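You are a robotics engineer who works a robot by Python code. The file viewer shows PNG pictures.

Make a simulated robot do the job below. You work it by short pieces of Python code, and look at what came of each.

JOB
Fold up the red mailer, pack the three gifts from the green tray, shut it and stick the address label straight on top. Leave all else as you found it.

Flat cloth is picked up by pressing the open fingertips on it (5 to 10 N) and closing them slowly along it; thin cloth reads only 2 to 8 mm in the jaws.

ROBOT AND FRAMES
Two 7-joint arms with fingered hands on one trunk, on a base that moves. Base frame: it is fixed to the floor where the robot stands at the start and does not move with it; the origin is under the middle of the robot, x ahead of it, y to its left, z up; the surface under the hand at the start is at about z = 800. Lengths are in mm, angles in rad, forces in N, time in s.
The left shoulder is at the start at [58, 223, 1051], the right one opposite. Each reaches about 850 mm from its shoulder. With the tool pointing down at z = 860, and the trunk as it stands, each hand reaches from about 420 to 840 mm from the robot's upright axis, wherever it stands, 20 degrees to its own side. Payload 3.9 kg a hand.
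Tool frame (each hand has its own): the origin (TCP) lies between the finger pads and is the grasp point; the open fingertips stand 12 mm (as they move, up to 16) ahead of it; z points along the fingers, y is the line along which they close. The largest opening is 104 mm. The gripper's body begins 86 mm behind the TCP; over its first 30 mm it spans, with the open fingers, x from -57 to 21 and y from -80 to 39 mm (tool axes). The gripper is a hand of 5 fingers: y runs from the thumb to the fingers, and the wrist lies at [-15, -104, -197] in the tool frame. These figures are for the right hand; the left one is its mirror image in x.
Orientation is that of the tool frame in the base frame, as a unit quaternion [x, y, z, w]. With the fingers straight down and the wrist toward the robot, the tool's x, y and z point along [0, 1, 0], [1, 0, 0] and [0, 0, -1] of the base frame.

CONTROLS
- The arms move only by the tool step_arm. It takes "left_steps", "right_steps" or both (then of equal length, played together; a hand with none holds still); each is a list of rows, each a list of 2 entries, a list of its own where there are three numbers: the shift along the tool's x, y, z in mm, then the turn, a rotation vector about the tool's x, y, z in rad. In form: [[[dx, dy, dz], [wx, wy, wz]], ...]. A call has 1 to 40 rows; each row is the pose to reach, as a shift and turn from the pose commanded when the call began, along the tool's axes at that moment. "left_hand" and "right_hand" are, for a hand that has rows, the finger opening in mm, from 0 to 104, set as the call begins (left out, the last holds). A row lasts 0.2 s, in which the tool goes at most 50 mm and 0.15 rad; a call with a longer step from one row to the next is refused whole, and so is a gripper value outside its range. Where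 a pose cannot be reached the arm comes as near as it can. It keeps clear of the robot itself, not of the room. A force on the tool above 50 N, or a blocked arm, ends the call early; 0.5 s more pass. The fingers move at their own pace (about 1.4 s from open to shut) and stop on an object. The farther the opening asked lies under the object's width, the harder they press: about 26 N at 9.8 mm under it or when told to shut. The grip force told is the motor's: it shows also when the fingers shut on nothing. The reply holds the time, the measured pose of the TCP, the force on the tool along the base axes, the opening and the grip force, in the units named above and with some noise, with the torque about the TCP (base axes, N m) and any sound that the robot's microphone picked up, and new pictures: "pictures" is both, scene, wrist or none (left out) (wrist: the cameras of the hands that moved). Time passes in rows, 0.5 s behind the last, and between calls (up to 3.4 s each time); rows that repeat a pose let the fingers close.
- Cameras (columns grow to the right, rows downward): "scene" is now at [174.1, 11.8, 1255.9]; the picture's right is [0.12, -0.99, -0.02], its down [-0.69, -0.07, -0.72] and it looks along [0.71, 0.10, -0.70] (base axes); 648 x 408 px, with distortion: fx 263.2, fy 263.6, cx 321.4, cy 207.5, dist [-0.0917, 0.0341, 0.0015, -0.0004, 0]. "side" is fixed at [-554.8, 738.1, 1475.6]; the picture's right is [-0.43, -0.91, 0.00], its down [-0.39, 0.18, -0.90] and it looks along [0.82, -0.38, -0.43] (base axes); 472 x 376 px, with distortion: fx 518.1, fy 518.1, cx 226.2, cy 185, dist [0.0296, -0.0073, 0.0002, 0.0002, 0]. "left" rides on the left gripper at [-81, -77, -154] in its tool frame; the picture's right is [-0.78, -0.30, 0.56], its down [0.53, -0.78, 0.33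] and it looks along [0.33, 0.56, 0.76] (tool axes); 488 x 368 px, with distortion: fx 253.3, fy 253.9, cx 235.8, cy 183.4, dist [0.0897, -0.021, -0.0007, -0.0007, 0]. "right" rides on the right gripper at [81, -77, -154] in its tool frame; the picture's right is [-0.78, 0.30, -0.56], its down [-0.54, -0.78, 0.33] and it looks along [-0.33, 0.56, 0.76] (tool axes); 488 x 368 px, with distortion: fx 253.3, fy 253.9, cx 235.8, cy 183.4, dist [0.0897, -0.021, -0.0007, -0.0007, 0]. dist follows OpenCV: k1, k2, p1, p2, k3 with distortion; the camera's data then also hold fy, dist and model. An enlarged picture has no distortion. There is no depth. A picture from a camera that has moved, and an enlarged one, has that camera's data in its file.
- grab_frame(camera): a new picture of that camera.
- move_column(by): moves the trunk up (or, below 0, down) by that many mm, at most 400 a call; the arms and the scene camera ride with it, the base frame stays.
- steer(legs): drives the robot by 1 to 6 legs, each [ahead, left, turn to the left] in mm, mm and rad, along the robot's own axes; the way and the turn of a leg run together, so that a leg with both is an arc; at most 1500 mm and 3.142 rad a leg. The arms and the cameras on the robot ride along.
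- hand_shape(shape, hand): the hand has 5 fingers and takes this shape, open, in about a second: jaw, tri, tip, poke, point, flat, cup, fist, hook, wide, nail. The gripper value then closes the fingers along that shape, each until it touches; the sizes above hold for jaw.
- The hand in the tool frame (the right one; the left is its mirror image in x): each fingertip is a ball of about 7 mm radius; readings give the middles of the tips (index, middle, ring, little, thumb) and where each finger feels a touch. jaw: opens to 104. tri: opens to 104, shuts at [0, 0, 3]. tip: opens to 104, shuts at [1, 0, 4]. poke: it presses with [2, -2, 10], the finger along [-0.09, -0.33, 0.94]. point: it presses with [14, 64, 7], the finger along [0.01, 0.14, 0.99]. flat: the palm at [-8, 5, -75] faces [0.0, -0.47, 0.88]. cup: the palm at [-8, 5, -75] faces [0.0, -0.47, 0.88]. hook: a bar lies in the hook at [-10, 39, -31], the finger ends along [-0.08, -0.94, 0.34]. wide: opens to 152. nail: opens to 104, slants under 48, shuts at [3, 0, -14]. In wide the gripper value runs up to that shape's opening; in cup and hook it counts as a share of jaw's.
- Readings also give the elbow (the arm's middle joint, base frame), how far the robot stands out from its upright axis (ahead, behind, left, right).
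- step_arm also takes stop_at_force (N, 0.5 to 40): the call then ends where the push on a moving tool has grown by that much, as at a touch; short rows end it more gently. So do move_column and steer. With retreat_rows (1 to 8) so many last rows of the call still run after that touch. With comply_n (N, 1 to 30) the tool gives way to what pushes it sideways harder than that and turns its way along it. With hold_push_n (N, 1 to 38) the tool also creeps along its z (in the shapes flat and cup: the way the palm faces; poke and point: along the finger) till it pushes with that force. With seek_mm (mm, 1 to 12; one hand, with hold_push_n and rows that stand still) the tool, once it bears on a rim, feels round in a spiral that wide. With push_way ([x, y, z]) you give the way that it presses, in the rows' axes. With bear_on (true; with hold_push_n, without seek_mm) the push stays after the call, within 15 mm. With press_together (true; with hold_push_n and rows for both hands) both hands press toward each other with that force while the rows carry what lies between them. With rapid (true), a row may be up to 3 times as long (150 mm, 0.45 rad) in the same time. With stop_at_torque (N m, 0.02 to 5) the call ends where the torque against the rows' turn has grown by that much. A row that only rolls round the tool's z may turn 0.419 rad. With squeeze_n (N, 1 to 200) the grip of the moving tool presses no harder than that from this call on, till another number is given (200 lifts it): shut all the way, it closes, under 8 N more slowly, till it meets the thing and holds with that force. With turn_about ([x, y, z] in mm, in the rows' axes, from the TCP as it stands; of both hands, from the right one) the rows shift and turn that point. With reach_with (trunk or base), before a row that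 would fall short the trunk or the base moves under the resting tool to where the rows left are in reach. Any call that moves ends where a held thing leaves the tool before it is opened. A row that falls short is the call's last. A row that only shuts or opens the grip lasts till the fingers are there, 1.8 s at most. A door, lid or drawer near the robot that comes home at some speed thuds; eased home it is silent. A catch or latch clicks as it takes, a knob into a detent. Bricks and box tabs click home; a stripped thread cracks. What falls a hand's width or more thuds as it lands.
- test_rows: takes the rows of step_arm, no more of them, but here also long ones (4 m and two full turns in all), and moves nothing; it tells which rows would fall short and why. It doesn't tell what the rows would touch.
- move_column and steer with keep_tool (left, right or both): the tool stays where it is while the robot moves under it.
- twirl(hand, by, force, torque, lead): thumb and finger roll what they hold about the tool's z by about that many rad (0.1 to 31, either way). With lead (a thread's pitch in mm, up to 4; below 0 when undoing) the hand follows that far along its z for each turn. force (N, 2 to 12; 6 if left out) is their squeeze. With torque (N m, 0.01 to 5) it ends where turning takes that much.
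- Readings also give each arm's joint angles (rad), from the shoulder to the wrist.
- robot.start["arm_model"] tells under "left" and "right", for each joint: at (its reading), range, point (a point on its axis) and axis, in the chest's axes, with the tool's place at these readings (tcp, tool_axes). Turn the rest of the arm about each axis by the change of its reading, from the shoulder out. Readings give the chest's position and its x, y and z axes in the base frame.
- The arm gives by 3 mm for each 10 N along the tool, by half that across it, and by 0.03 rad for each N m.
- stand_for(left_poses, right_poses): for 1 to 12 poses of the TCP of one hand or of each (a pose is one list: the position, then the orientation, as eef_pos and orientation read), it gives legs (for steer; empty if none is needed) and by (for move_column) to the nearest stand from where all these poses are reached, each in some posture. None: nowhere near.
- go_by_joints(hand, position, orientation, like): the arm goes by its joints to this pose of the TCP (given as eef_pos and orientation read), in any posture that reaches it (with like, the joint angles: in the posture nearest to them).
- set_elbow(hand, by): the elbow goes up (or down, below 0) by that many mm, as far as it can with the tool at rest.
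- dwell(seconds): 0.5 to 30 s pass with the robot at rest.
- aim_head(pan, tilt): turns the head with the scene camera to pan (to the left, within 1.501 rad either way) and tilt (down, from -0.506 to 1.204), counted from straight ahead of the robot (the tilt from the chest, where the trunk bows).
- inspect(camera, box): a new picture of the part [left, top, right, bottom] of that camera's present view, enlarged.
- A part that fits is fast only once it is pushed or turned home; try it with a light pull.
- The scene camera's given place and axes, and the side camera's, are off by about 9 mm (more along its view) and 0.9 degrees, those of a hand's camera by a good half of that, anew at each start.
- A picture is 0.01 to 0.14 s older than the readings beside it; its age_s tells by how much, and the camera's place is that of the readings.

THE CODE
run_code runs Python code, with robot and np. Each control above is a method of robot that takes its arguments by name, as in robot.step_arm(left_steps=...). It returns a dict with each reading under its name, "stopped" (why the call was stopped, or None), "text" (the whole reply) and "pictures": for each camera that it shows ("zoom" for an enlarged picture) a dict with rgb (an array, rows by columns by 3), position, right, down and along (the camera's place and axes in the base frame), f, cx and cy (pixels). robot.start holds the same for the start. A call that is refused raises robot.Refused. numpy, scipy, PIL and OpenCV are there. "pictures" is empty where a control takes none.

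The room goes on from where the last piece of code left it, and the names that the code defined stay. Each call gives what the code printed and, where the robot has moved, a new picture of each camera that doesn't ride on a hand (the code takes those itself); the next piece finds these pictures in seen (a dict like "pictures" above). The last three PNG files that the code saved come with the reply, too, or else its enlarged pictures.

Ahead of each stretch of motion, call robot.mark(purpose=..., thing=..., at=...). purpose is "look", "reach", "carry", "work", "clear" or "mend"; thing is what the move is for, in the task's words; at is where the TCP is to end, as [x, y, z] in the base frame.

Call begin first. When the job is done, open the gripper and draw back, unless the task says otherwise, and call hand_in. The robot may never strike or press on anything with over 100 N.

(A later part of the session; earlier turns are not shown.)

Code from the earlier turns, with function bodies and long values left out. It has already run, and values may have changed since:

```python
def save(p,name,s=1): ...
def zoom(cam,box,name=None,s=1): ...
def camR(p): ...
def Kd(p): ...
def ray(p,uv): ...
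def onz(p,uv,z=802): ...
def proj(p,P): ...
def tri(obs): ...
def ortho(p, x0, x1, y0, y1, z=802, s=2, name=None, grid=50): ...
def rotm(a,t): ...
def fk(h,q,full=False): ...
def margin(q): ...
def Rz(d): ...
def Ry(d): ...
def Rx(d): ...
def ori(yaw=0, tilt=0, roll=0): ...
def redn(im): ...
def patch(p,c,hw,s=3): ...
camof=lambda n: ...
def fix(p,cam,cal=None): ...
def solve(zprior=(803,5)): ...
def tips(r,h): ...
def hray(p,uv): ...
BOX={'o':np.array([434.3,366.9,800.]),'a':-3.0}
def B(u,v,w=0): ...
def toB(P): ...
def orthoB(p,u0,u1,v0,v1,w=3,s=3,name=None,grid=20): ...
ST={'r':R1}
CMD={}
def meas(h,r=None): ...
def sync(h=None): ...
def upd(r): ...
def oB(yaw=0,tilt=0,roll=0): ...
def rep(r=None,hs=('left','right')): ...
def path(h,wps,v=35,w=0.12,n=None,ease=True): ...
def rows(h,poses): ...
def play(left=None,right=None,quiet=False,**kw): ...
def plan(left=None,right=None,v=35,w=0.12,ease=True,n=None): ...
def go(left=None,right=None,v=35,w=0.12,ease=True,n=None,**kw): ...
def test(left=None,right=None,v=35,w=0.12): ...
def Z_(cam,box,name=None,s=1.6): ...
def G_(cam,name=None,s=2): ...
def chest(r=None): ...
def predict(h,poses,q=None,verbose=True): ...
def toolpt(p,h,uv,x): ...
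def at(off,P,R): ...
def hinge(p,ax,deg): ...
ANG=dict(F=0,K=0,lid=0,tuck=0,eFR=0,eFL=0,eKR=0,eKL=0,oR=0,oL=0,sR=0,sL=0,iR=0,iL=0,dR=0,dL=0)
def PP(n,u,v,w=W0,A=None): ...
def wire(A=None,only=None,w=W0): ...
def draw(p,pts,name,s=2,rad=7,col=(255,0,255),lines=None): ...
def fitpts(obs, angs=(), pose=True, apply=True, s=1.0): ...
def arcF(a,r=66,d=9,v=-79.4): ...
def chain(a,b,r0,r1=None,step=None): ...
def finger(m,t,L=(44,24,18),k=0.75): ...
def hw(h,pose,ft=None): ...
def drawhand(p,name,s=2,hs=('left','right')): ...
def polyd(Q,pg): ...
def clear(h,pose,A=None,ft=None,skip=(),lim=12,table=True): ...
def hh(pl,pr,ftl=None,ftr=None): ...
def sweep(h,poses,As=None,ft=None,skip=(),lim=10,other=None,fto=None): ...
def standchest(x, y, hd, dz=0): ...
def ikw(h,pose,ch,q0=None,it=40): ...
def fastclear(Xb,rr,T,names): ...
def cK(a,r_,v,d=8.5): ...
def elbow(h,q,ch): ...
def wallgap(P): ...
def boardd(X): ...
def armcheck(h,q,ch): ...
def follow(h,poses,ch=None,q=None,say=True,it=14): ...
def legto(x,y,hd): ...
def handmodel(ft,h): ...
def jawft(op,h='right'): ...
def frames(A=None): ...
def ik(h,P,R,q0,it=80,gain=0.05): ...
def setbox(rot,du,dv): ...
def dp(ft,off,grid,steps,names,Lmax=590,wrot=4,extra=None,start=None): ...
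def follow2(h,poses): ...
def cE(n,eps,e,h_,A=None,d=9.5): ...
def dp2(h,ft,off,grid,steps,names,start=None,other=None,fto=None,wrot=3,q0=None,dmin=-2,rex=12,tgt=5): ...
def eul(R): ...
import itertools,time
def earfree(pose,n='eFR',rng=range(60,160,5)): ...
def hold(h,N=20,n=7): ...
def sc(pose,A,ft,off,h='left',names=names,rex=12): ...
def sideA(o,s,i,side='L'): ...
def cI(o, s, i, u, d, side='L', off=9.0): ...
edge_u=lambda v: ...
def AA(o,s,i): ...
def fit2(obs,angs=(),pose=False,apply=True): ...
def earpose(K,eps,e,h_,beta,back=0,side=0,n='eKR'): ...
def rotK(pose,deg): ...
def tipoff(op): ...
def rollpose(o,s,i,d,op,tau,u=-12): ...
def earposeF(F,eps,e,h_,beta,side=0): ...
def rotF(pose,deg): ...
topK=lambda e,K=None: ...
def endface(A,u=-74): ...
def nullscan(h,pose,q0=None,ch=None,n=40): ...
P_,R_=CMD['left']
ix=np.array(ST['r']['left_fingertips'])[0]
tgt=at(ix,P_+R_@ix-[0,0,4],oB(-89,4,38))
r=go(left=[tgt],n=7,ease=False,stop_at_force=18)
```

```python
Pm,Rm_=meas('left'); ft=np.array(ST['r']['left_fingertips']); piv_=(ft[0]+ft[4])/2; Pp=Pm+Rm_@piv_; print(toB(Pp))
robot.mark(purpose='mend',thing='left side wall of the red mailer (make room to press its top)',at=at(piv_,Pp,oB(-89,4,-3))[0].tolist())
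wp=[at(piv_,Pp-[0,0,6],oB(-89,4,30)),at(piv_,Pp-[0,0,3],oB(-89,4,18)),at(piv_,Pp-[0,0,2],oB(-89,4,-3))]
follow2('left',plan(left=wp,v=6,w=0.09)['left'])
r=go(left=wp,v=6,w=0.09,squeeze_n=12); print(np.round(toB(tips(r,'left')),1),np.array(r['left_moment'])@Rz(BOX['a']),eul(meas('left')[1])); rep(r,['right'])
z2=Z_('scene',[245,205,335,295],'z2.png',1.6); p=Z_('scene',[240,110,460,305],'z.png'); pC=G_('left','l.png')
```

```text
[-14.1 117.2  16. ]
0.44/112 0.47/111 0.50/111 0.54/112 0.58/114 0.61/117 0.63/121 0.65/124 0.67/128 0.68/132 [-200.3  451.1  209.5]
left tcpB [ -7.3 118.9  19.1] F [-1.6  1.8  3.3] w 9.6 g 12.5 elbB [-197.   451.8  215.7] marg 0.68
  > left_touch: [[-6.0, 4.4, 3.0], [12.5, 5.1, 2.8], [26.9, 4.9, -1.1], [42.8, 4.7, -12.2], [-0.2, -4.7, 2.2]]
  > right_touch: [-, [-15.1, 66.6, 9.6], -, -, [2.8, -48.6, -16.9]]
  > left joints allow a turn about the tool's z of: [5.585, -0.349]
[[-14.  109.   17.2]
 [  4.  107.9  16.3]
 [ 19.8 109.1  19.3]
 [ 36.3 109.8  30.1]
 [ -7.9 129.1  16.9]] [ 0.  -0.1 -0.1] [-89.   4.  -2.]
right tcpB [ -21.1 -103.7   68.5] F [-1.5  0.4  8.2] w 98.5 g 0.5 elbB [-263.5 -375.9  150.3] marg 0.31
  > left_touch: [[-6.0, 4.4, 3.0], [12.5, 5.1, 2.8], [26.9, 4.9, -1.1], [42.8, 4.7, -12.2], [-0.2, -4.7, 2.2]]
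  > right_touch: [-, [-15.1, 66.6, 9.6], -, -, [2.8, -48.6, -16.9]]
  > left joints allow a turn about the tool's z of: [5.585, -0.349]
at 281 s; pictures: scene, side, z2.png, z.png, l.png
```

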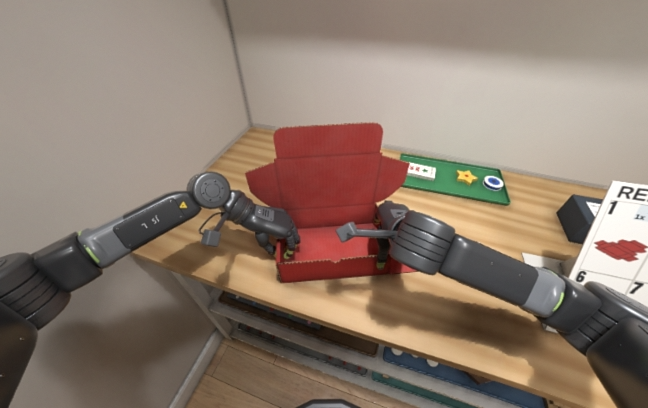

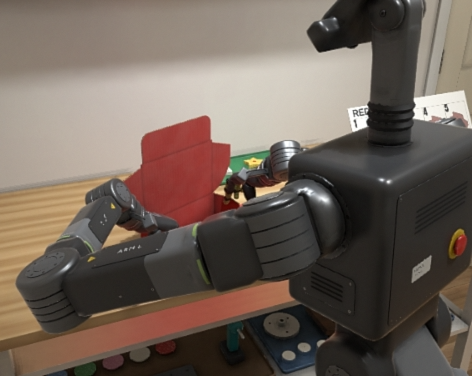

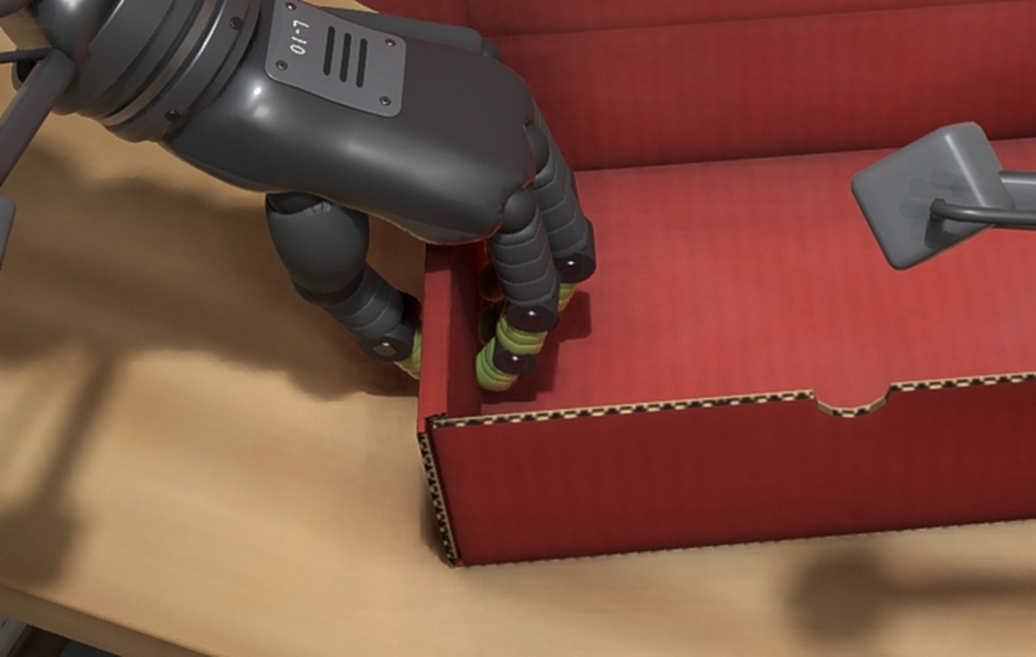

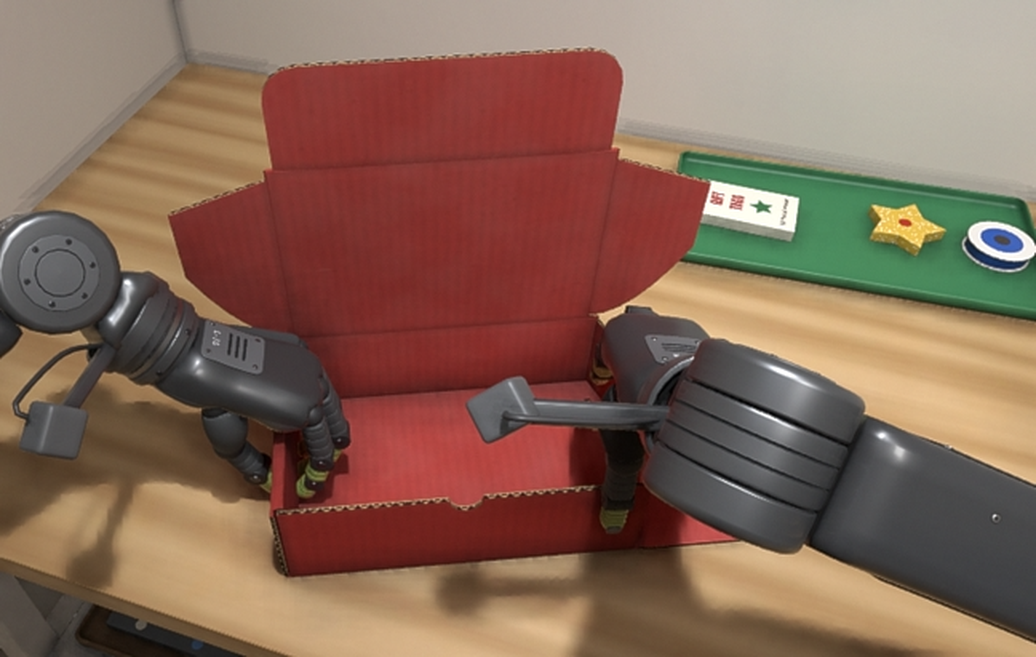

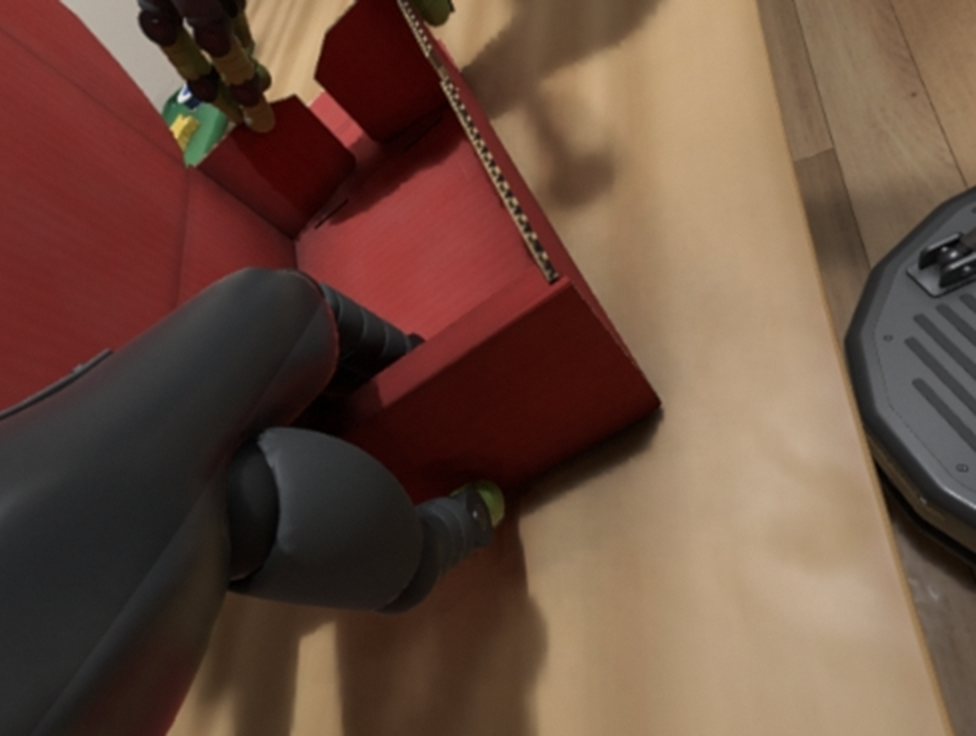

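```python
ANG.update(sideA(90,60,120)); ANG['F']=91; ANG['K']=90
fit2([(p,(288,576),1.6,'oL',(-78,121,0.3)),(p,(168,216),1.6,'dL',(272,176,3.3)),(p,(711,183),1.6,'dR',(272,-176,3.3)),(z2,(456,567),1.6,'oL',(-78,121,0.3)),(z2,(417,433),1.6,'oL',(-78,196.5,0.3)),(z2,(432,425),1.6,'F',(-151.5,118,1.8)),(z2,(851,414),1.6,'F',(-141,0,1.8)),
 (pC,(662,404),2,'oL',(-78,121,0.3)),(pC,(568,278),2,'oL',(-78,196.5,0.3)),(pC,(297,238),2,'base',(75,-117,3.3)),(pC,(297,96),2,'eKR',(134,-190,3.3))],('F','K','oL','eKR'),pose=True)
print(np.round(toB(tips(r,'left')),1)[[0,1,4]])
f0=jawft(1); TH0=f0[4]; LP=meas('left'); res=[]
for g in itertools.product([0,20,40,60,75,90],[10,20,30],[0,15,30,45]):
    x=at(TH0,B(-58,114.5,89.5),oB(*g)); d=hh(LP,x,None,f0)
    if d[0]>4:
        q,m=ikw('right',x,chest(),None,80); c=clear('right',x,None,f0,lim=6); c={k:round(v) for k,v in c.items() if not k.startswith('th')}
        res.append((d,g,round(m,2),toB(elbow('right',q,chest())).round().tolist(),c))
for x in res: print(x)
```

```text
box [454.  324.8 800. ] 20.38 {'F': 90.8, 'K': 90.7, 'oL': 90.6, 'eKR': 70.5} res [1.9 0.8 1.9 1.2 0.9 0.7 1.  0.3 1.2 2.6 0.4]
[[-16.2 111.   17.2]
 [  1.8 109.6  16.3]
 [ -9.7 131.   16.9]]
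((7, 'palm', 'idx'), (0, 30, 0), np.float64(0.3), [-281.0, -159.0, 62.0], {})
((7, 'palm', 'idx'), (0, 30, 15), np.float64(0.32), [-235.0, -218.0, 106.0], {})
((7, 'palm', 'idx'), (0, 30, 30), np.float64(0.38), [-268.0, -242.0, 81.0], {})
((6, 'palm', 'idx'), (0, 30, 45), np.float64(0.37), [-310.0, -258.0, 56.0], {'midT/iL': 6})
at 281 s; pictures: none, as the robot has not moved
```

```python
res=[]
for g in itertools.product([0,20,40,60,75,90],[15,30,45],[0,20,35,50]):
    x=at(TH0,B(-63,115,89.5),oB(*g)); d=hh(LP,x,None,f0); res.append((d,g,x))
res.sort(key=lambda t:-t[0][0])
for d,g,x in res[:22]:
    q,m=ikw('right',x,chest(),None,80); c=clear('right',x,None,f0,lim=6); c={k:round(v) for k,v in c.items() if not k.startswith('th')}
    print(d,g,round(m,2),toB(elbow('right',q,chest())).round().tolist(),c)
print([(d,g) for d,g,x in res if g[0]>=75 and g[1]==15])
```

```text
(16, 'palm', 'midT') (0, 45, 20) 0.36 [-261.0, -218.0, 81.0] {}
(16, 'palm', 'idx') (0, 45, 35) 0.45 [-294.0, -230.0, 59.0] {}
(16, 'palm', 'idx') (0, 45, 50) 0.45 [-331.0, -236.0, 39.0] {'lit/F': -1}
(15, 'palm', 'midT') (0, 45, 0) 0.3 [-258.0, -191.0, 80.0] {}
(12, 'palm', 'idx') (0, 30, 0) 0.3 [-287.0, -156.0, 57.0] {}
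(12, 'palm', 'idx') (0, 30, 20) 0.37 [-245.0, -226.0, 97.0] {}
(11, 'palm', 'idx') (0, 30, 35) 0.36 [-282.0, -249.0, 72.0] {}
(11, 'palm', 'idx') (0, 30, 50) 0.36 [-327.0, -261.0, 48.0] {'midT/iL': 5}
(11, 'palm', 'ring') (20, 45, 20) 0.36 [-289.0, -285.0, 80.0] {}
(11, 'palm', 'mid') (20, 45, 35) 0.37 [-324.0, -288.0, 59.0] {}
(11, 'palm', 'mid') (20, 45, 50) 0.4 [-361.0, -282.0, 40.0] {'midT/sL': 5, 'midT/iL': 4}
(10, 'palm', 'ringT') (20, 45, 0) 0.37 [-248.0, -269.0, 108.0] {}
(6, 'palm', 'ring') (20, 30, 0) 0.38 [-222.0, -253.0, 130.0] {}
(5, 'palm', 'idx') (0, 15, 0) 0.3 [-145.0, -194.0, 297.0] {'idxT/sL': 5}
(5, 'palm', 'idx') (0, 15, 20) 0.37 [-231.0, -229.0, 112.0] {'midT/iL': 6}
(5, 'palm', 'idx') (0, 15, 35) 0.36 [-268.0, -260.0, 87.0] {'midT/sL': 5, 'midT/iL': 3}
(5, 'palm', 'ring') (20, 30, 35) 0.36 [-295.0, -298.0, 82.0] {'midT/sL': 4, 'midT/iL': 3}
(5, 'palm', 'mid') (20, 30, 50) 0.39 [-330.0, -303.0, 63.0] {'midT/sL': 1, 'mid/iL': 5, 'midT/iL': 0}
(4, 'palm', 'idx') (0, 15, 50) 0.36 [-313.0, -280.0, 62.0] {'midT/sL': 2, 'midT/iL': 1}
(4, 'palm', 'ring') (20, 30, 20) 0.35 [-261.0, -284.0, 103.0] {'midT/sL': 6}
(2, 'palm', 'ringT') (40, 45, 0) 0.37 [-272.0, -325.0, 118.0] {}
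(0, 'idx', 'ring') (40, 45, 50) 0.49 [-343.0, -319.0, 65.0] {'mid/sL': 6, 'midT/sL': 0, 'mid/iL': 5, 'midT/iL': 1}
[((-13, 'palm', 'lit'), (90, 15, 0)), ((-15, 'palm', 'litT'), (75, 15, 0)), ((-22, 'palm', 'lit'), (75, 15, 20)), ((-22, 'palm', 'ring'), (75, 15, 50)), ((-22, 'palm', 'lit'), (90, 15, 20)), ((-22, 'palm', 'palm'), (90, 15, 50)), ((-25, 'palm', 'ring'), (90, 15, 35)), ((-26, 'palm', 'ring'), (75, 15, 35))]
at 281 s; pictures: none, as the robot has not moved
```

```python
res=[]
for g in itertools.product([20,40,60,75,90],[10,20,30],[-10,-25,-40]):
    x=at(TH0,B(-60,115,89.5),oB(*g)); d=hh(LP,x,None,f0); res.append((d,g,x))
res.sort(key=lambda t:-t[0][0])
for d,g,x in res[:22]:
    q,m=ikw('right',x,chest(),None,80); c=clear('right',x,None,f0,lim=6); c={k:round(v) for k,v in c.items() if not k.startswith('th')}
    print(d,g,round(m,2),toB(elbow('right',q,chest())).round().tolist(),c)
print(toB(chest()[0]),ST['r']['stands out'])
```

```text
(13, 'palm', 'ringT') (90, 30, -40) 0.54 [-201.0, -351.0, 277.0] {}
(12, 'palm', 'ringT') (90, 20, -40) 0.47 [-193.0, -338.0, 276.0] {}
(10, 'palm', 'ringT') (20, 30, -40) 0.3 [-237.0, -169.0, 98.0] {}
(10, 'palm', 'ringT') (75, 30, -40) 0.41 [-211.0, -344.0, 225.0] {}
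(10, 'palm', 'ringT') (90, 10, -40) 0.44 [-183.0, -316.0, 262.0] {}
(8, 'palm', 'ringT') (40, 30, -40) 0.39 [-188.0, -247.0, 181.0] {}
(8, 'palm', 'ringT') (60, 30, -40) 0.36 [-205.0, -312.0, 197.0] {}
(8, 'palm', 'ringT') (75, 20, -40) 0.39 [-195.0, -318.0, 228.0] {}
(7, 'palm', 'ringT') (20, 20, -40) 0.17 [-238.0, -135.0, 100.0] {'idxT/sL': 5}
(7, 'palm', 'ringT') (20, 30, -25) 0.3 [-190.0, -205.0, 162.0] {}
(6, 'palm', 'ringT') (60, 20, -40) 0.37 [-187.0, -280.0, 203.0] {}
(6, 'palm', 'ringT') (75, 10, -40) 0.41 [-180.0, -285.0, 227.0] {}
(5, 'palm', 'ringT') (40, 20, -40) 0.42 [-176.0, -215.0, 191.0] {}
(4, 'palm', 'ringT') (20, 20, -25) 0.23 [-157.0, -185.0, 234.0] {}
(4, 'palm', 'ring') (20, 30, -10) 0.41 [-207.0, -234.0, 144.0] {}
(4, 'palm', 'ringT') (75, 30, -25) 0.48 [-209.0, -347.0, 237.0] {}
(3, 'palm', 'ring') (20, 10, -40) 0.17 [-151.0, -101.0, 357.0] {'idxT/oL': 4, 'idxT/sL': 3, 'idxT/iL': 5}
(3, 'palm', 'ringT') (40, 10, -40) 0.29 [-161.0, -183.0, 220.0] {'idxT/oL': 6, 'idxT/sL': 5}
(3, 'palm', 'ringT') (40, 30, -25) 0.37 [-203.0, -272.0, 168.0] {}
(3, 'palm', 'ringT') (60, 10, -40) 0.43 [-174.0, -244.0, 209.0] {}
(3, 'palm', 'litT') (90, 30, -25) 0.52 [-183.0, -329.0, 339.0] {}
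(2, 'palm', 'ringT') (60, 30, -25) 0.39 [-215.0, -325.0, 193.0] {}
[-492.7   53.8  331.4] [543.0, 396.0, 504.0, 480.0]
at 281 s; pictures: none, as the robot has not moved
```

```python
f30=jawft(32); IX30=f30[0]; res=[]
for g in itertools.product([-15,0,15,30],[15,22,30],[-20,-10,0,15]):
    x=at(IX30,B(-60,115.5,89.3),oB(*g)); d=hh(LP,x,None,f30); res.append((d,g,x))
res.sort(key=lambda t:-t[0][0])
for d,g,x in res[:24]:
    q,m=ikw('right',x,chest(),None,80); c=clear('right',(x[0]-[0,0,4],x[1]),None,f30,lim=4); c={k:round(v) for k,v in c.items() if not k.startswith('idx')}
    print(d,g,round(m,2),toB(elbow('right',q,chest())).round().tolist(),c)
```

```text
(26, 'palm', 'idx') (-15, 30, 15) 0.28 [-352.0, -120.0, 27.0] {'ring/F': 2, 'ringT/F': -2, 'midT/F': 4}
(25, 'palm', 'idx') (-15, 30, -10) 0.11 [-360.0, -66.0, 38.0] {}
(25, 'palm', 'idx') (-15, 30, 0) 0.16 [-361.0, -84.0, 32.0] {}
(25, 'palm', 'mid') (0, 30, -10) 0.3 [-332.0, -130.0, 34.0] {}
(25, 'palm', 'mid') (0, 30, 0) 0.3 [-313.0, -160.0, 41.0] {}
(25, 'palm', 'idx') (0, 30, 15) 0.3 [-263.0, -215.0, 79.0] {}
(24, 'palm', 'idx') (-15, 22, 15) 0.21 [-363.0, -101.0, 27.0] {'ring/F': 3, 'ringT/F': -1, 'midT/F': 4}
(24, 'palm', 'idx') (-15, 30, -20) 0.06 [-359.0, -51.0, 45.0] {}
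(24, 'palm', 'mid') (0, 30, -20) 0.23 [-344.0, -107.0, 33.0] {}
(23, 'palm', 'idx') (-15, 22, 0) 0.1 [-358.0, -66.0, 39.0] {}
(23, 'palm', 'mid') (0, 22, -20) 0.13 [-347.0, -75.0, 41.0] {}
(23, 'palm', 'idx') (0, 22, -10) 0.18 [-348.0, -91.0, 35.0] {}
(23, 'palm', 'idx') (0, 22, 0) 0.25 [-345.0, -115.0, 31.0] {}
(23, 'palm', 'idx') (0, 22, 15) 0.29 [-269.0, -206.0, 73.0] {}
(22, 'palm', 'idx') (-15, 15, 15) 0.17 [-358.0, -88.0, 32.0] {'ring/F': 3, 'ringT/F': -1, 'midT/F': 4}
(22, 'palm', 'idx') (-15, 22, -20) -1 [-351.0, -36.0, 55.0] {}
(22, 'palm', 'idx') (-15, 22, -10) 0.04 [-356.0, -46.0, 48.0] {}
(21, 'palm', 'idx') (-15, 15, 0) 0.05 [-350.0, -52.0, 48.0] {}
(21, 'palm', 'idx') (0, 15, -20) 0.18 [-155.0, -105.0, 390.0] {}
(21, 'palm', 'idx') (0, 15, -10) 0.3 [-146.0, -142.0, 372.0] {}
(21, 'palm', 'idx') (0, 15, 0) 0.3 [-143.0, -184.0, 330.0] {}
(21, 'palm', 'idx') (0, 15, 15) 0.25 [-220.0, -226.0, 125.0] {}
(21, 'palm', 'mid') (15, 30, 0) 0.32 [-232.0, -250.0, 117.0] {}
(21, 'palm', 'mid') (15, 30, 15) 0.29 [-263.0, -275.0, 96.0] {}
at 281 s; pictures: none, as the robot has not moved
```

```python
gP=(25,22,0); sync('right'); P_,R_=CMD['right']
hovP=at(IX30,B(-60,115.5,99),oB(*gP))
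wpR=[(P_+[0,0,30],R_),(B(-48,-30,122),oB(4,14,2)),(B(-74,70,116),oB(20,20,0)),hovP]
ps=plan(right=wpR,v=28)['right']; n=len(ps); print(n)
for i,x in enumerate(ps):
    op=min(104,max(32,125-74*0.2*(i+0.5))); f=jawft(op); print(i,toB(x[0]).round(),hh(LP,x,None,f),{k:round(v) for k,v in clear('right',x,None,f,lim=8).items()})
follow2('right',ps); r_=robot.test_rows(right_steps=rows('right',ps)); print(r_['text'])
```

```text
11
0 [ -27. -102.   89.] (173, 'palm', 'cam') {'th/F': 3, 'thT/F': 0}
1 [ -28. -100.  102.] (180, 'palm', 'idx') {'thT/F': 7}
2 [-32. -85. 112.] (163, 'palm', 'idx') {}
3 [-40. -57. 119.] (131, 'palm', 'idxT') {}
4 [-49. -28. 122.] (101, 'palm', 'idxT') {}
5 [-56.  -2. 122.] (75, 'palm', 'idxT') {}
6 [-63.  25. 120.] (53, 'palm', 'idxT') {}
7 [-69.  48. 118.] (36, 'palm', 'idxT') {}
8 [-74.  69. 116.] (26, 'palm', 'idxT') {}
9 [-77.  85. 109.] (20, 'palm', 'midT') {}
10 [-79. 100.  96.] (15, 'palm', 'ring') {}
0.30/42 0.28/42 0.26/41 0.24/41 0.23/45 0.22/51 0.23/59 0.24/68 0.25/76 0.27/80 0.30/82 [-218.9 -273.4  144.6]
every row is in reach
right fingertips at the last pose, as now bent (base frame): [[375.0, 429.0, 905.0], [397.0, 426.0, 914.0], [398.0, 404.0, 910.0], [406.0, 390.0, 924.0], [307.0, 352.0, 871.0]]
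at 281 s; pictures: scene, side
```

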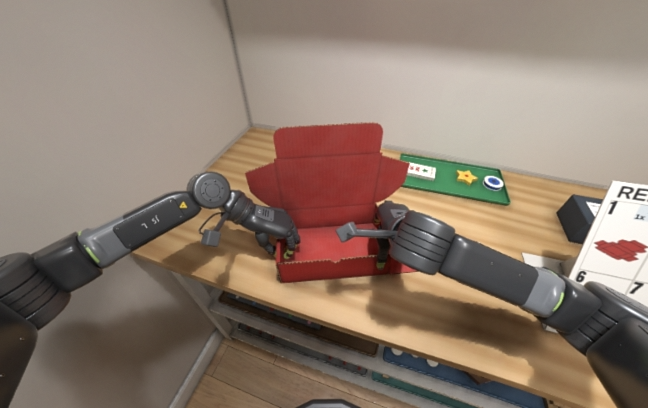

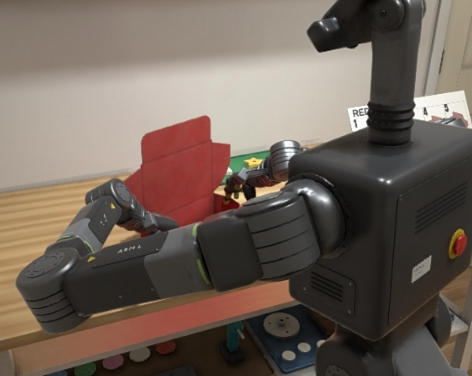

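```python
r=play(left=[CMD['left']],squeeze_n=18,quiet=True)
robot.mark(purpose='reach',thing='top of the left side wall of the red mailer',at=hovP[0].tolist())
r=go(right=[(P_+[0,0,34],R_)],v=14,ease=False,right_hand=124,quiet=True)
r=go(right=wpR[1:],v=26,right_hand=32); print(np.round(toB(tips(r,'right')),1)); rep(r,['left'])
p=Z_('scene',[240,110,460,305],'z.png'); draw(p,[],'z.png',1.6,lines=wire())
pC=Z_('left',[170,60,330,200],'l.png',1.8); pR=G_('right','r.png')
```

```text
right tcpB [-78.7 100.3  95.1] F [-0.7  0.5 -0.6] w 32.9 g 0.0 elbB [-219.6 -272.6  139.6] marg 0.30
  > left_touch: [[-6.6, 6.2, 3.1], [10.3, 4.9, 3.3], [25.2, 2.5, 0.1], [41.4, 3.3, -12.4], [-0.6, -4.1, 2.1]]
  > right joints allow a turn about the tool's z of: [0.698, -4.363]
[[-60.6 114.8 100.5]
 [-53.1  99.6  99.5]
 [-47.   85.7 103.1]
 [-37.3  72.4 117. ]
 [-97.3  92.3  84. ]]
left tcpB [ -9.7 118.2  19.5] F [ 0.5 -1.7  3.4] w 7.4 g 18.1 elbB [-192.9  457.1  215.7] marg 0.67
  > left_touch: [[-6.6, 6.2, 3.1], [10.3, 4.9, 3.3], [25.2, 2.5, 0.1], [41.4, 3.3, -12.4], [-0.6, -4.1, 2.1]]
  > right joints allow a turn about the tool's z of: [0.698, -4.363]
at 285 s; pictures: scene, side, z.png, l.png, r.png
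```

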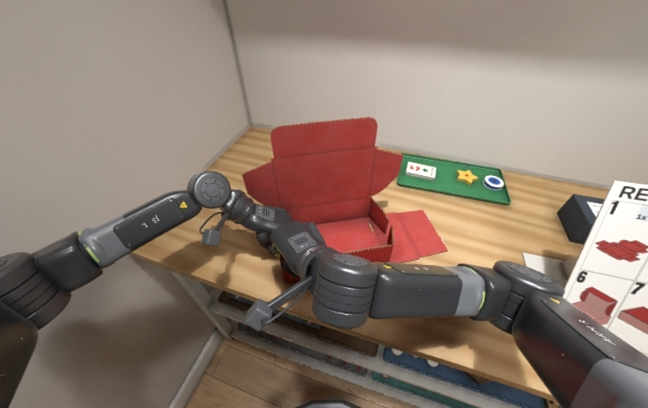

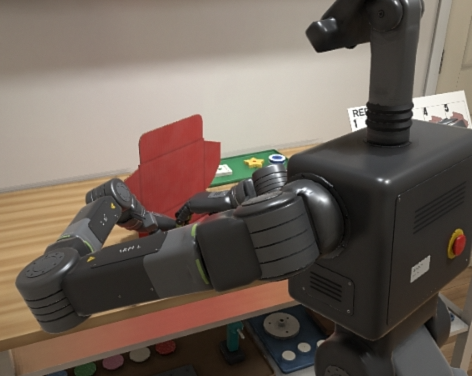

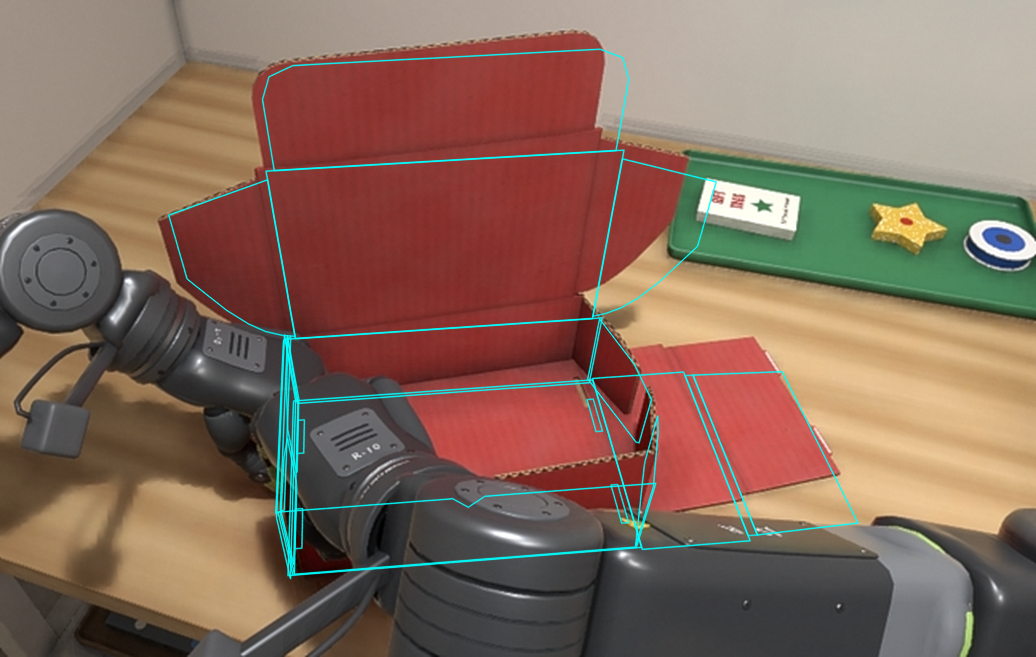

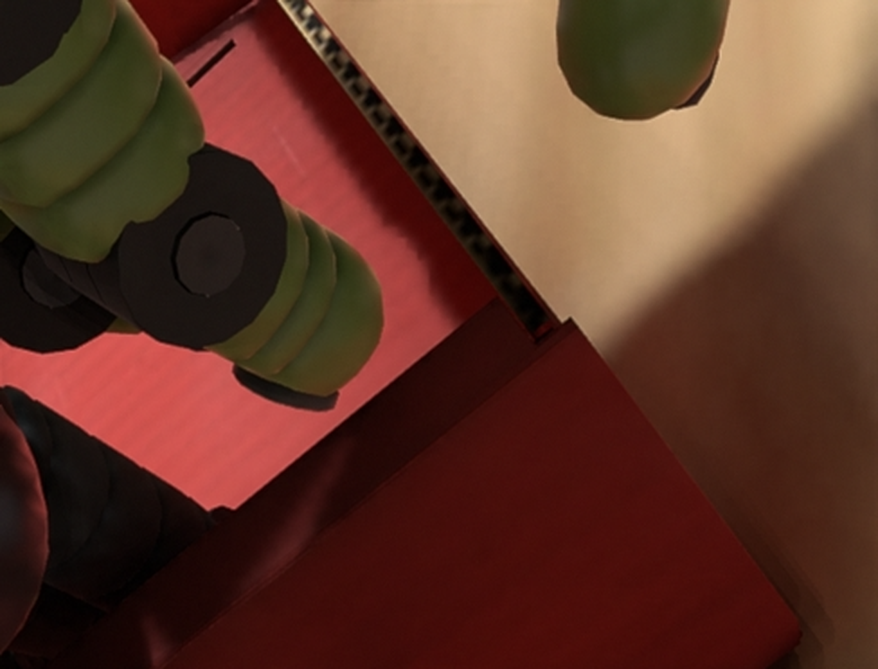

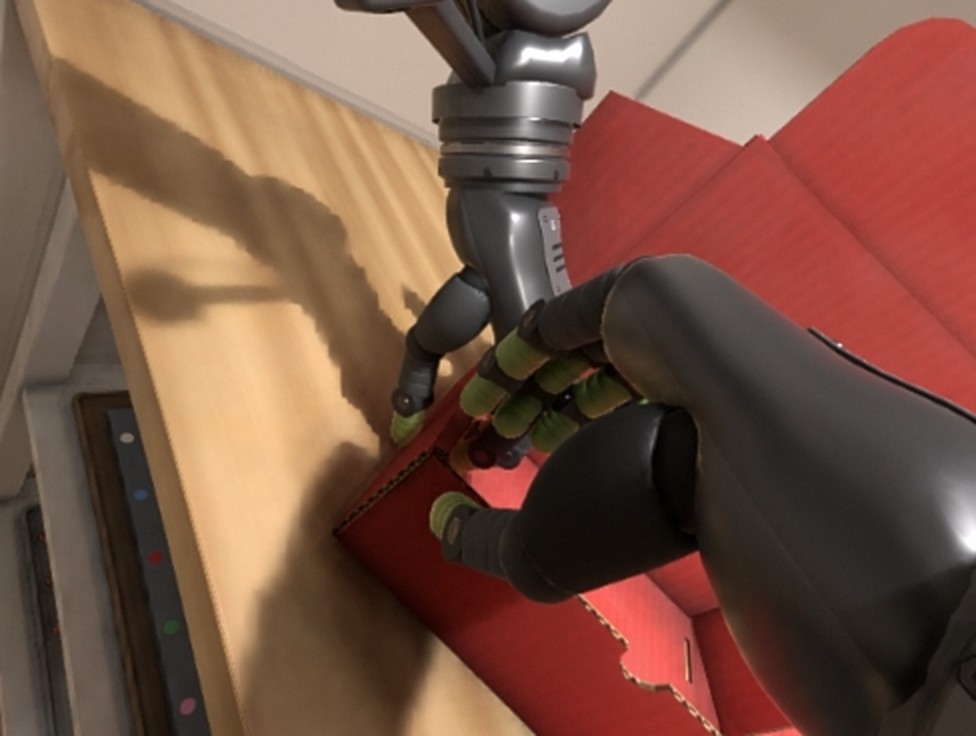

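```python
fit2([(p,(158,221),1.6,'dL',(272,176,3.3)),(p,(688,157),1.6,'dR',(272,-176,3.3)),(p,(753,337),1.6,'iR',(71,-276)),(p,(839,474),1.6,'iR',(-71,-276)),(p,(573,359),1.6,'base',(75,-117,3.3)),
 (pC,(571,319),1.8,'oL',(-78,196.5,0.3)),(pC,(803,637),1.8,'oL',(-78,121,0.3)),(pR,(333,532),2,'oL',(-78,121,0.3)),(pR,(428,451),2,'oL',(-78,196.5,0.3)),(pR,(611,92),2,'dL',(272,176,3.3))],('K','oL'),pose=True)
print(np.round(toB(tips(r,'right')),1)); print(np.round(toB(tips(r,'left')),1)[[0,1,4]])
draw(pC,list(tips(r,'right')),'l.png',1.8,lines=wire(only=['oL','sL','F'],w=0.3))
zz=Z_('right',[190,170,280,260]); draw(zz,list(tips(r,'right')),'r.png',1.8,lines=wire(only=['oL','sL','F'],w=0.3))
```

```text
box [466.4 328.4 800. ] 26.19 {'K': 90.8, 'oL': 92.3} res [0.3 1.8 1.6 2.  0.5 1.1 0.3 1.8 0.6 2.2]
[[ -61.4  122.5  100.5]
 [ -55.5  106.7   99.5]
 [ -50.8   92.3  103.1]
 [ -42.5   78.   117. ]
 [-100.2  103.9   84. ]]
[[-17.2 110.1  17.5]
 [ -1.6 108.9  17. ]
 [-10.3 128.7  16.4]]
at 285 s; pictures: l.png, r.png
```

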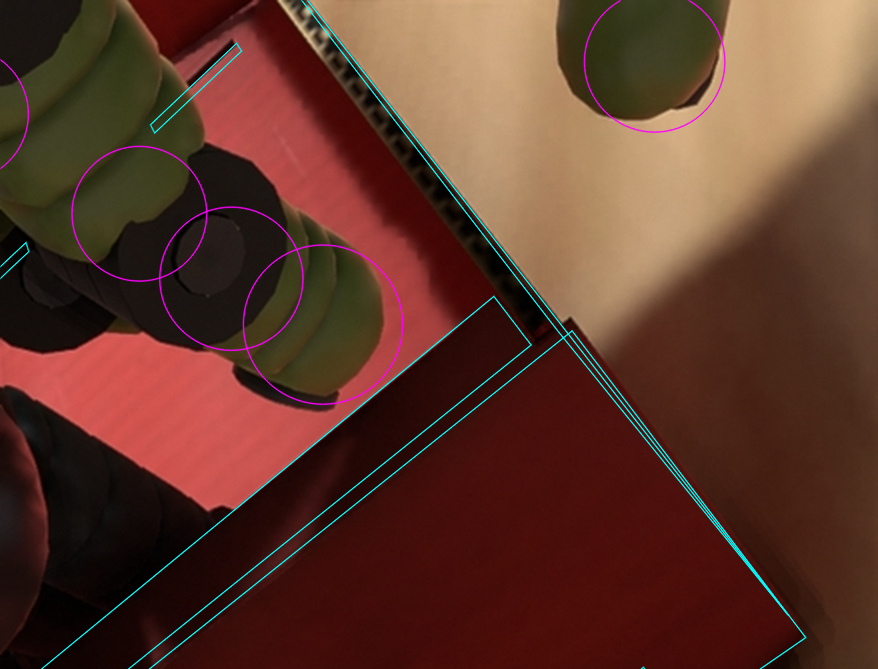

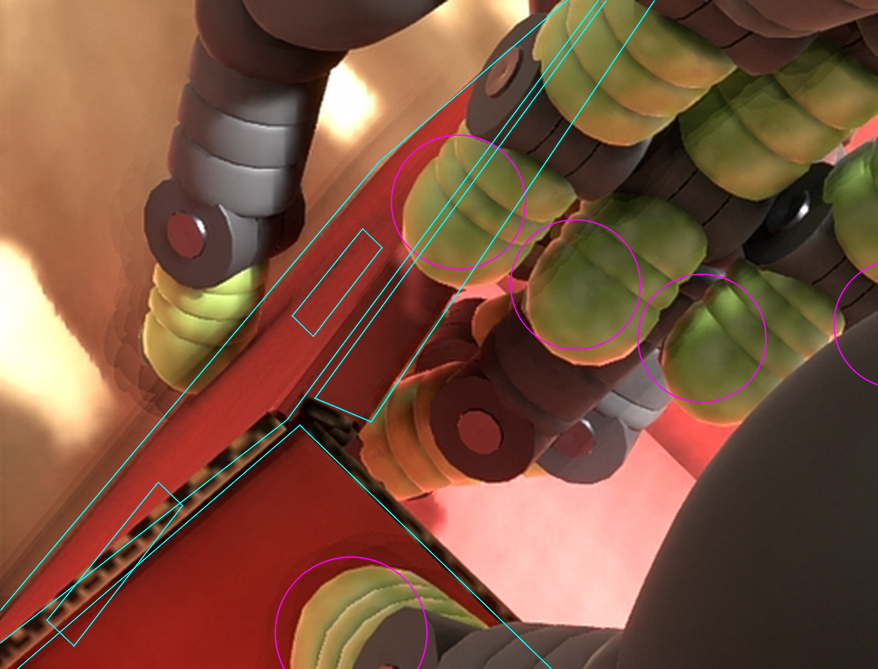

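```python
rid=PP('sL',-59,203,0.3); print(toB(rid))
sync('right'); IXr=np.array(ST['r']['right_fingertips'])[0]; Rr=CMD['right'][1]
ctr=rid+Rz(BOX['a'])@np.array([0,0.8,7.])
robot.mark(purpose='work',thing='left side wall of the red mailer (press tabs into slots)',at=at(IXr,ctr-[0,0,3],Rr)[0].tolist())
r=go(right=[at(IXr,ctr+[0,0,5],Rr),at(IXr,ctr-[0,0,3],Rr)],v=4,ease=False,stop_at_force=4); print(np.round(toB(tips(r,'right')),1)[0])
if r['right_touch'][0] is not None:
    Pl,Rl=CMD['left']; Pr,Rr=CMD['right']
    r=go(left=[(Pl-[0,0,7],Rl)],right=[(Pr-[0,0,13],Rr)],n=7,ease=False,stop_at_force=28); print(np.round(toB(tips(r,'right')),1)[0],np.round(toB(tips(r,'left')),1)[0])
    print([l for l in r['text'].split('\n') if not l.startswith(('left','right','trunk','robot','stands','chest','head'))])
zz=Z_('right',[190,170,280,260],'r.png',1.8); pC=Z_('left',[170,60,330,200],'l.png',1.8)
```

```text
[-59.  112.9  81.6]
right tcpB [-76.  100.6  81.3] F [ 1.2 -0.8  1.8] w 31.5 g 0.0 elbB [-266.4 -258.9  132.9] marg 0.30
  > left_touch: [[-5.5, 6.4, 3.0], [10.3, 4.7, 3.1], [25.8, 3.0, -0.6], [41.2, 3.1, -12.3], [-0.2, -3.6, 2.1]]
  > right_touch: [[7.3, 24.6, 12.6], -, -, -, -]
  > right joints allow a turn about the tool's z of: [0.873, -4.363]
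  > stopped in row 5 (right hand): the force on the tool changed by as much as was asked; the commanded pose now lies on the row's line, as far along as the tool got
[-56.6 113.   86.8]
left tcpB [-10.8 121.1  17.7] F [1.1 2.6 9. ] w 6.7 g 18.4 elbB [-158.9  478.8  215.9] marg 0.67
right tcpB [-78.1 102.8  81.4] F [-3.4 -2.9 16.9] w 30.9 g 0.0 elbB [-270.2 -261.3  129.9] marg 0.31
  > left_touch: [[-7.1, 5.9, 3.3], [9.8, 5.6, 3.7], [26.0, 4.0, -0.8], [42.5, 2.4, -13.4], [-0.4, -3.9, 2.3]]
  > right_touch: [[6.7, 25.2, 12.5], -, -, -, -]
  > left joints allow a turn about the tool's z of: [3.316, -0.349]
  > right joints allow a turn about the tool's z of: [0.873, -4.363]
[-57.3 116.2  87.7] [-18.7 111.6  15.1]
['t: 288.7', 'stops so far: 1']
at 289 s; pictures: scene, side, r.png, l.png
```

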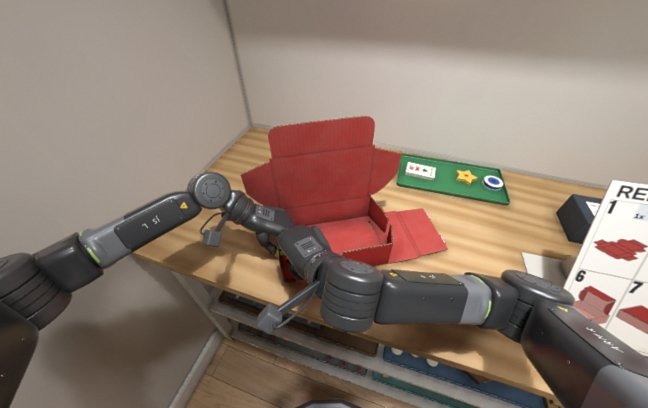

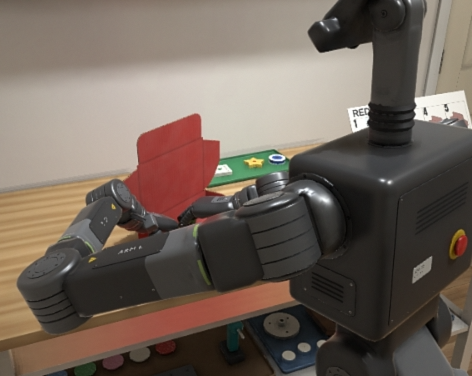

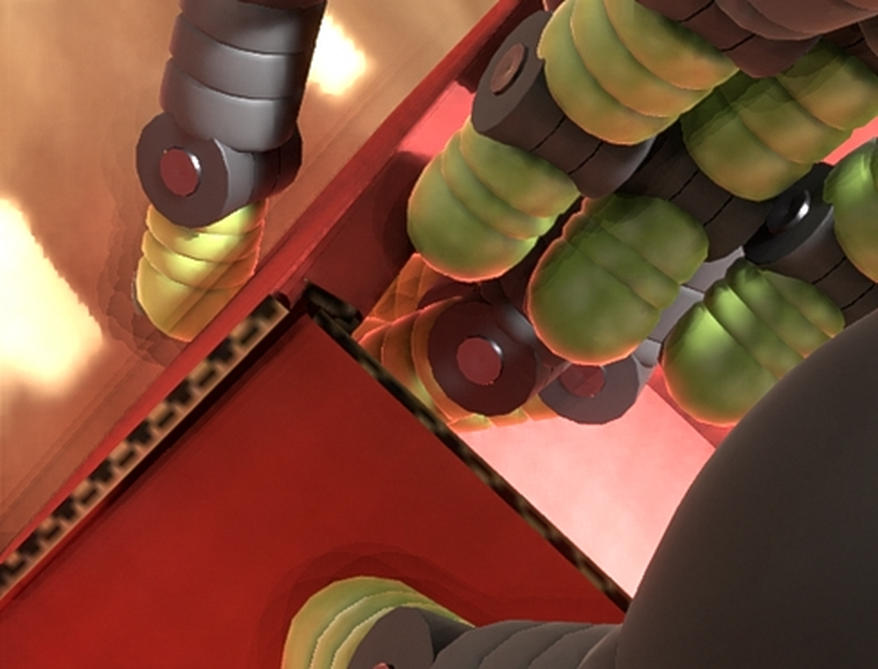

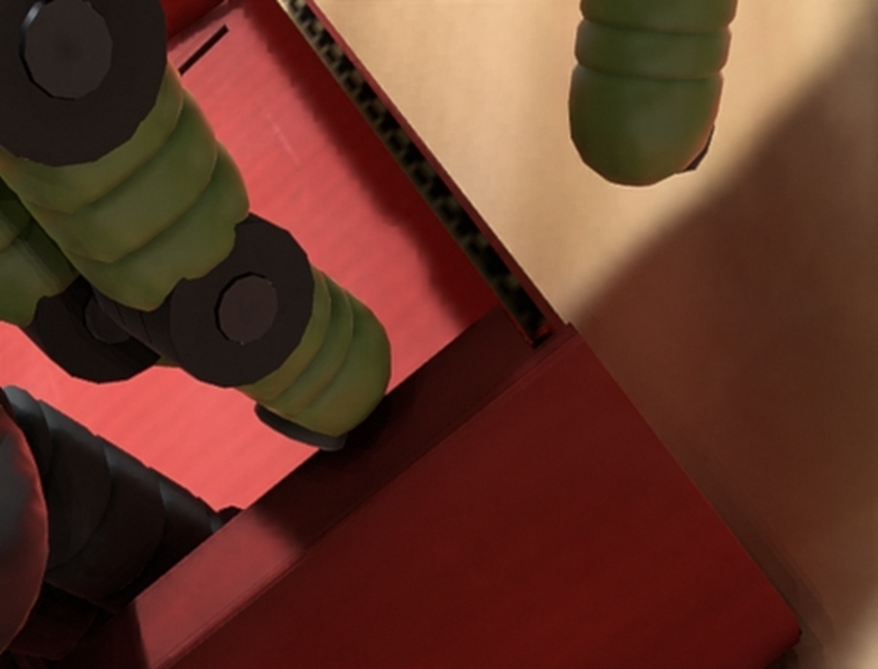

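```python
Pl,Rl=CMD['left']; Pr,Rr=CMD['right']
r=go(left=[(Pl-[0,0,7],Rl)],right=[(Pr-[0,0,13]+Rz(BOX['a'])@np.array([0,-1.5,0]),Rr)],n=7,ease=False,stop_at_force=18); print(np.round(toB(tips(r,'right')),1)[0],np.round(toB(tips(r,'left')),1)[0])
print([l for l in r['text'].split('\n') if not l.startswith(('left','right','trunk','robot','stands','chest','head'))])
zz=Z_('right',[190,170,280,260],'r.png',1.8); pC=Z_('left',[170,60,330,200],'l.png',1.8)
```

```text
left tcpB [-10.2 121.2  15. ] F [ 1.8  5.9 17.8] w 7.8 g 18.3 elbB [-160.6  477.4  212.3] marg 0.69
right tcpB [-78.6 102.1  79.2] F [-5.3 -2.7 32.9] w 30.2 g 0.1 elbB [-279.9 -263.1  127.4] marg 0.31
  > left_touch: [[-5.7, 5.8, 2.3], [10.8, 4.0, 2.6], [26.8, 2.8, -0.2], [42.1, 2.3, -12.5], [0.0, -4.3, 2.5]]
  > right_touch: [[9.3, 27.0, 12.5], -, -, -, -]
  > left joints allow a turn about the tool's z of: [3.316, -0.349]
  > right joints allow a turn about the tool's z of: [1.047, -4.538]
  > heard: click, click
[-56.5 116.3  85.2] [-17.2 111.4  12.4]
['t: 290.6', 'heard: click, click', 'stops so far: 1']
at 291 s; pictures: scene, side, r.png, l.png
```

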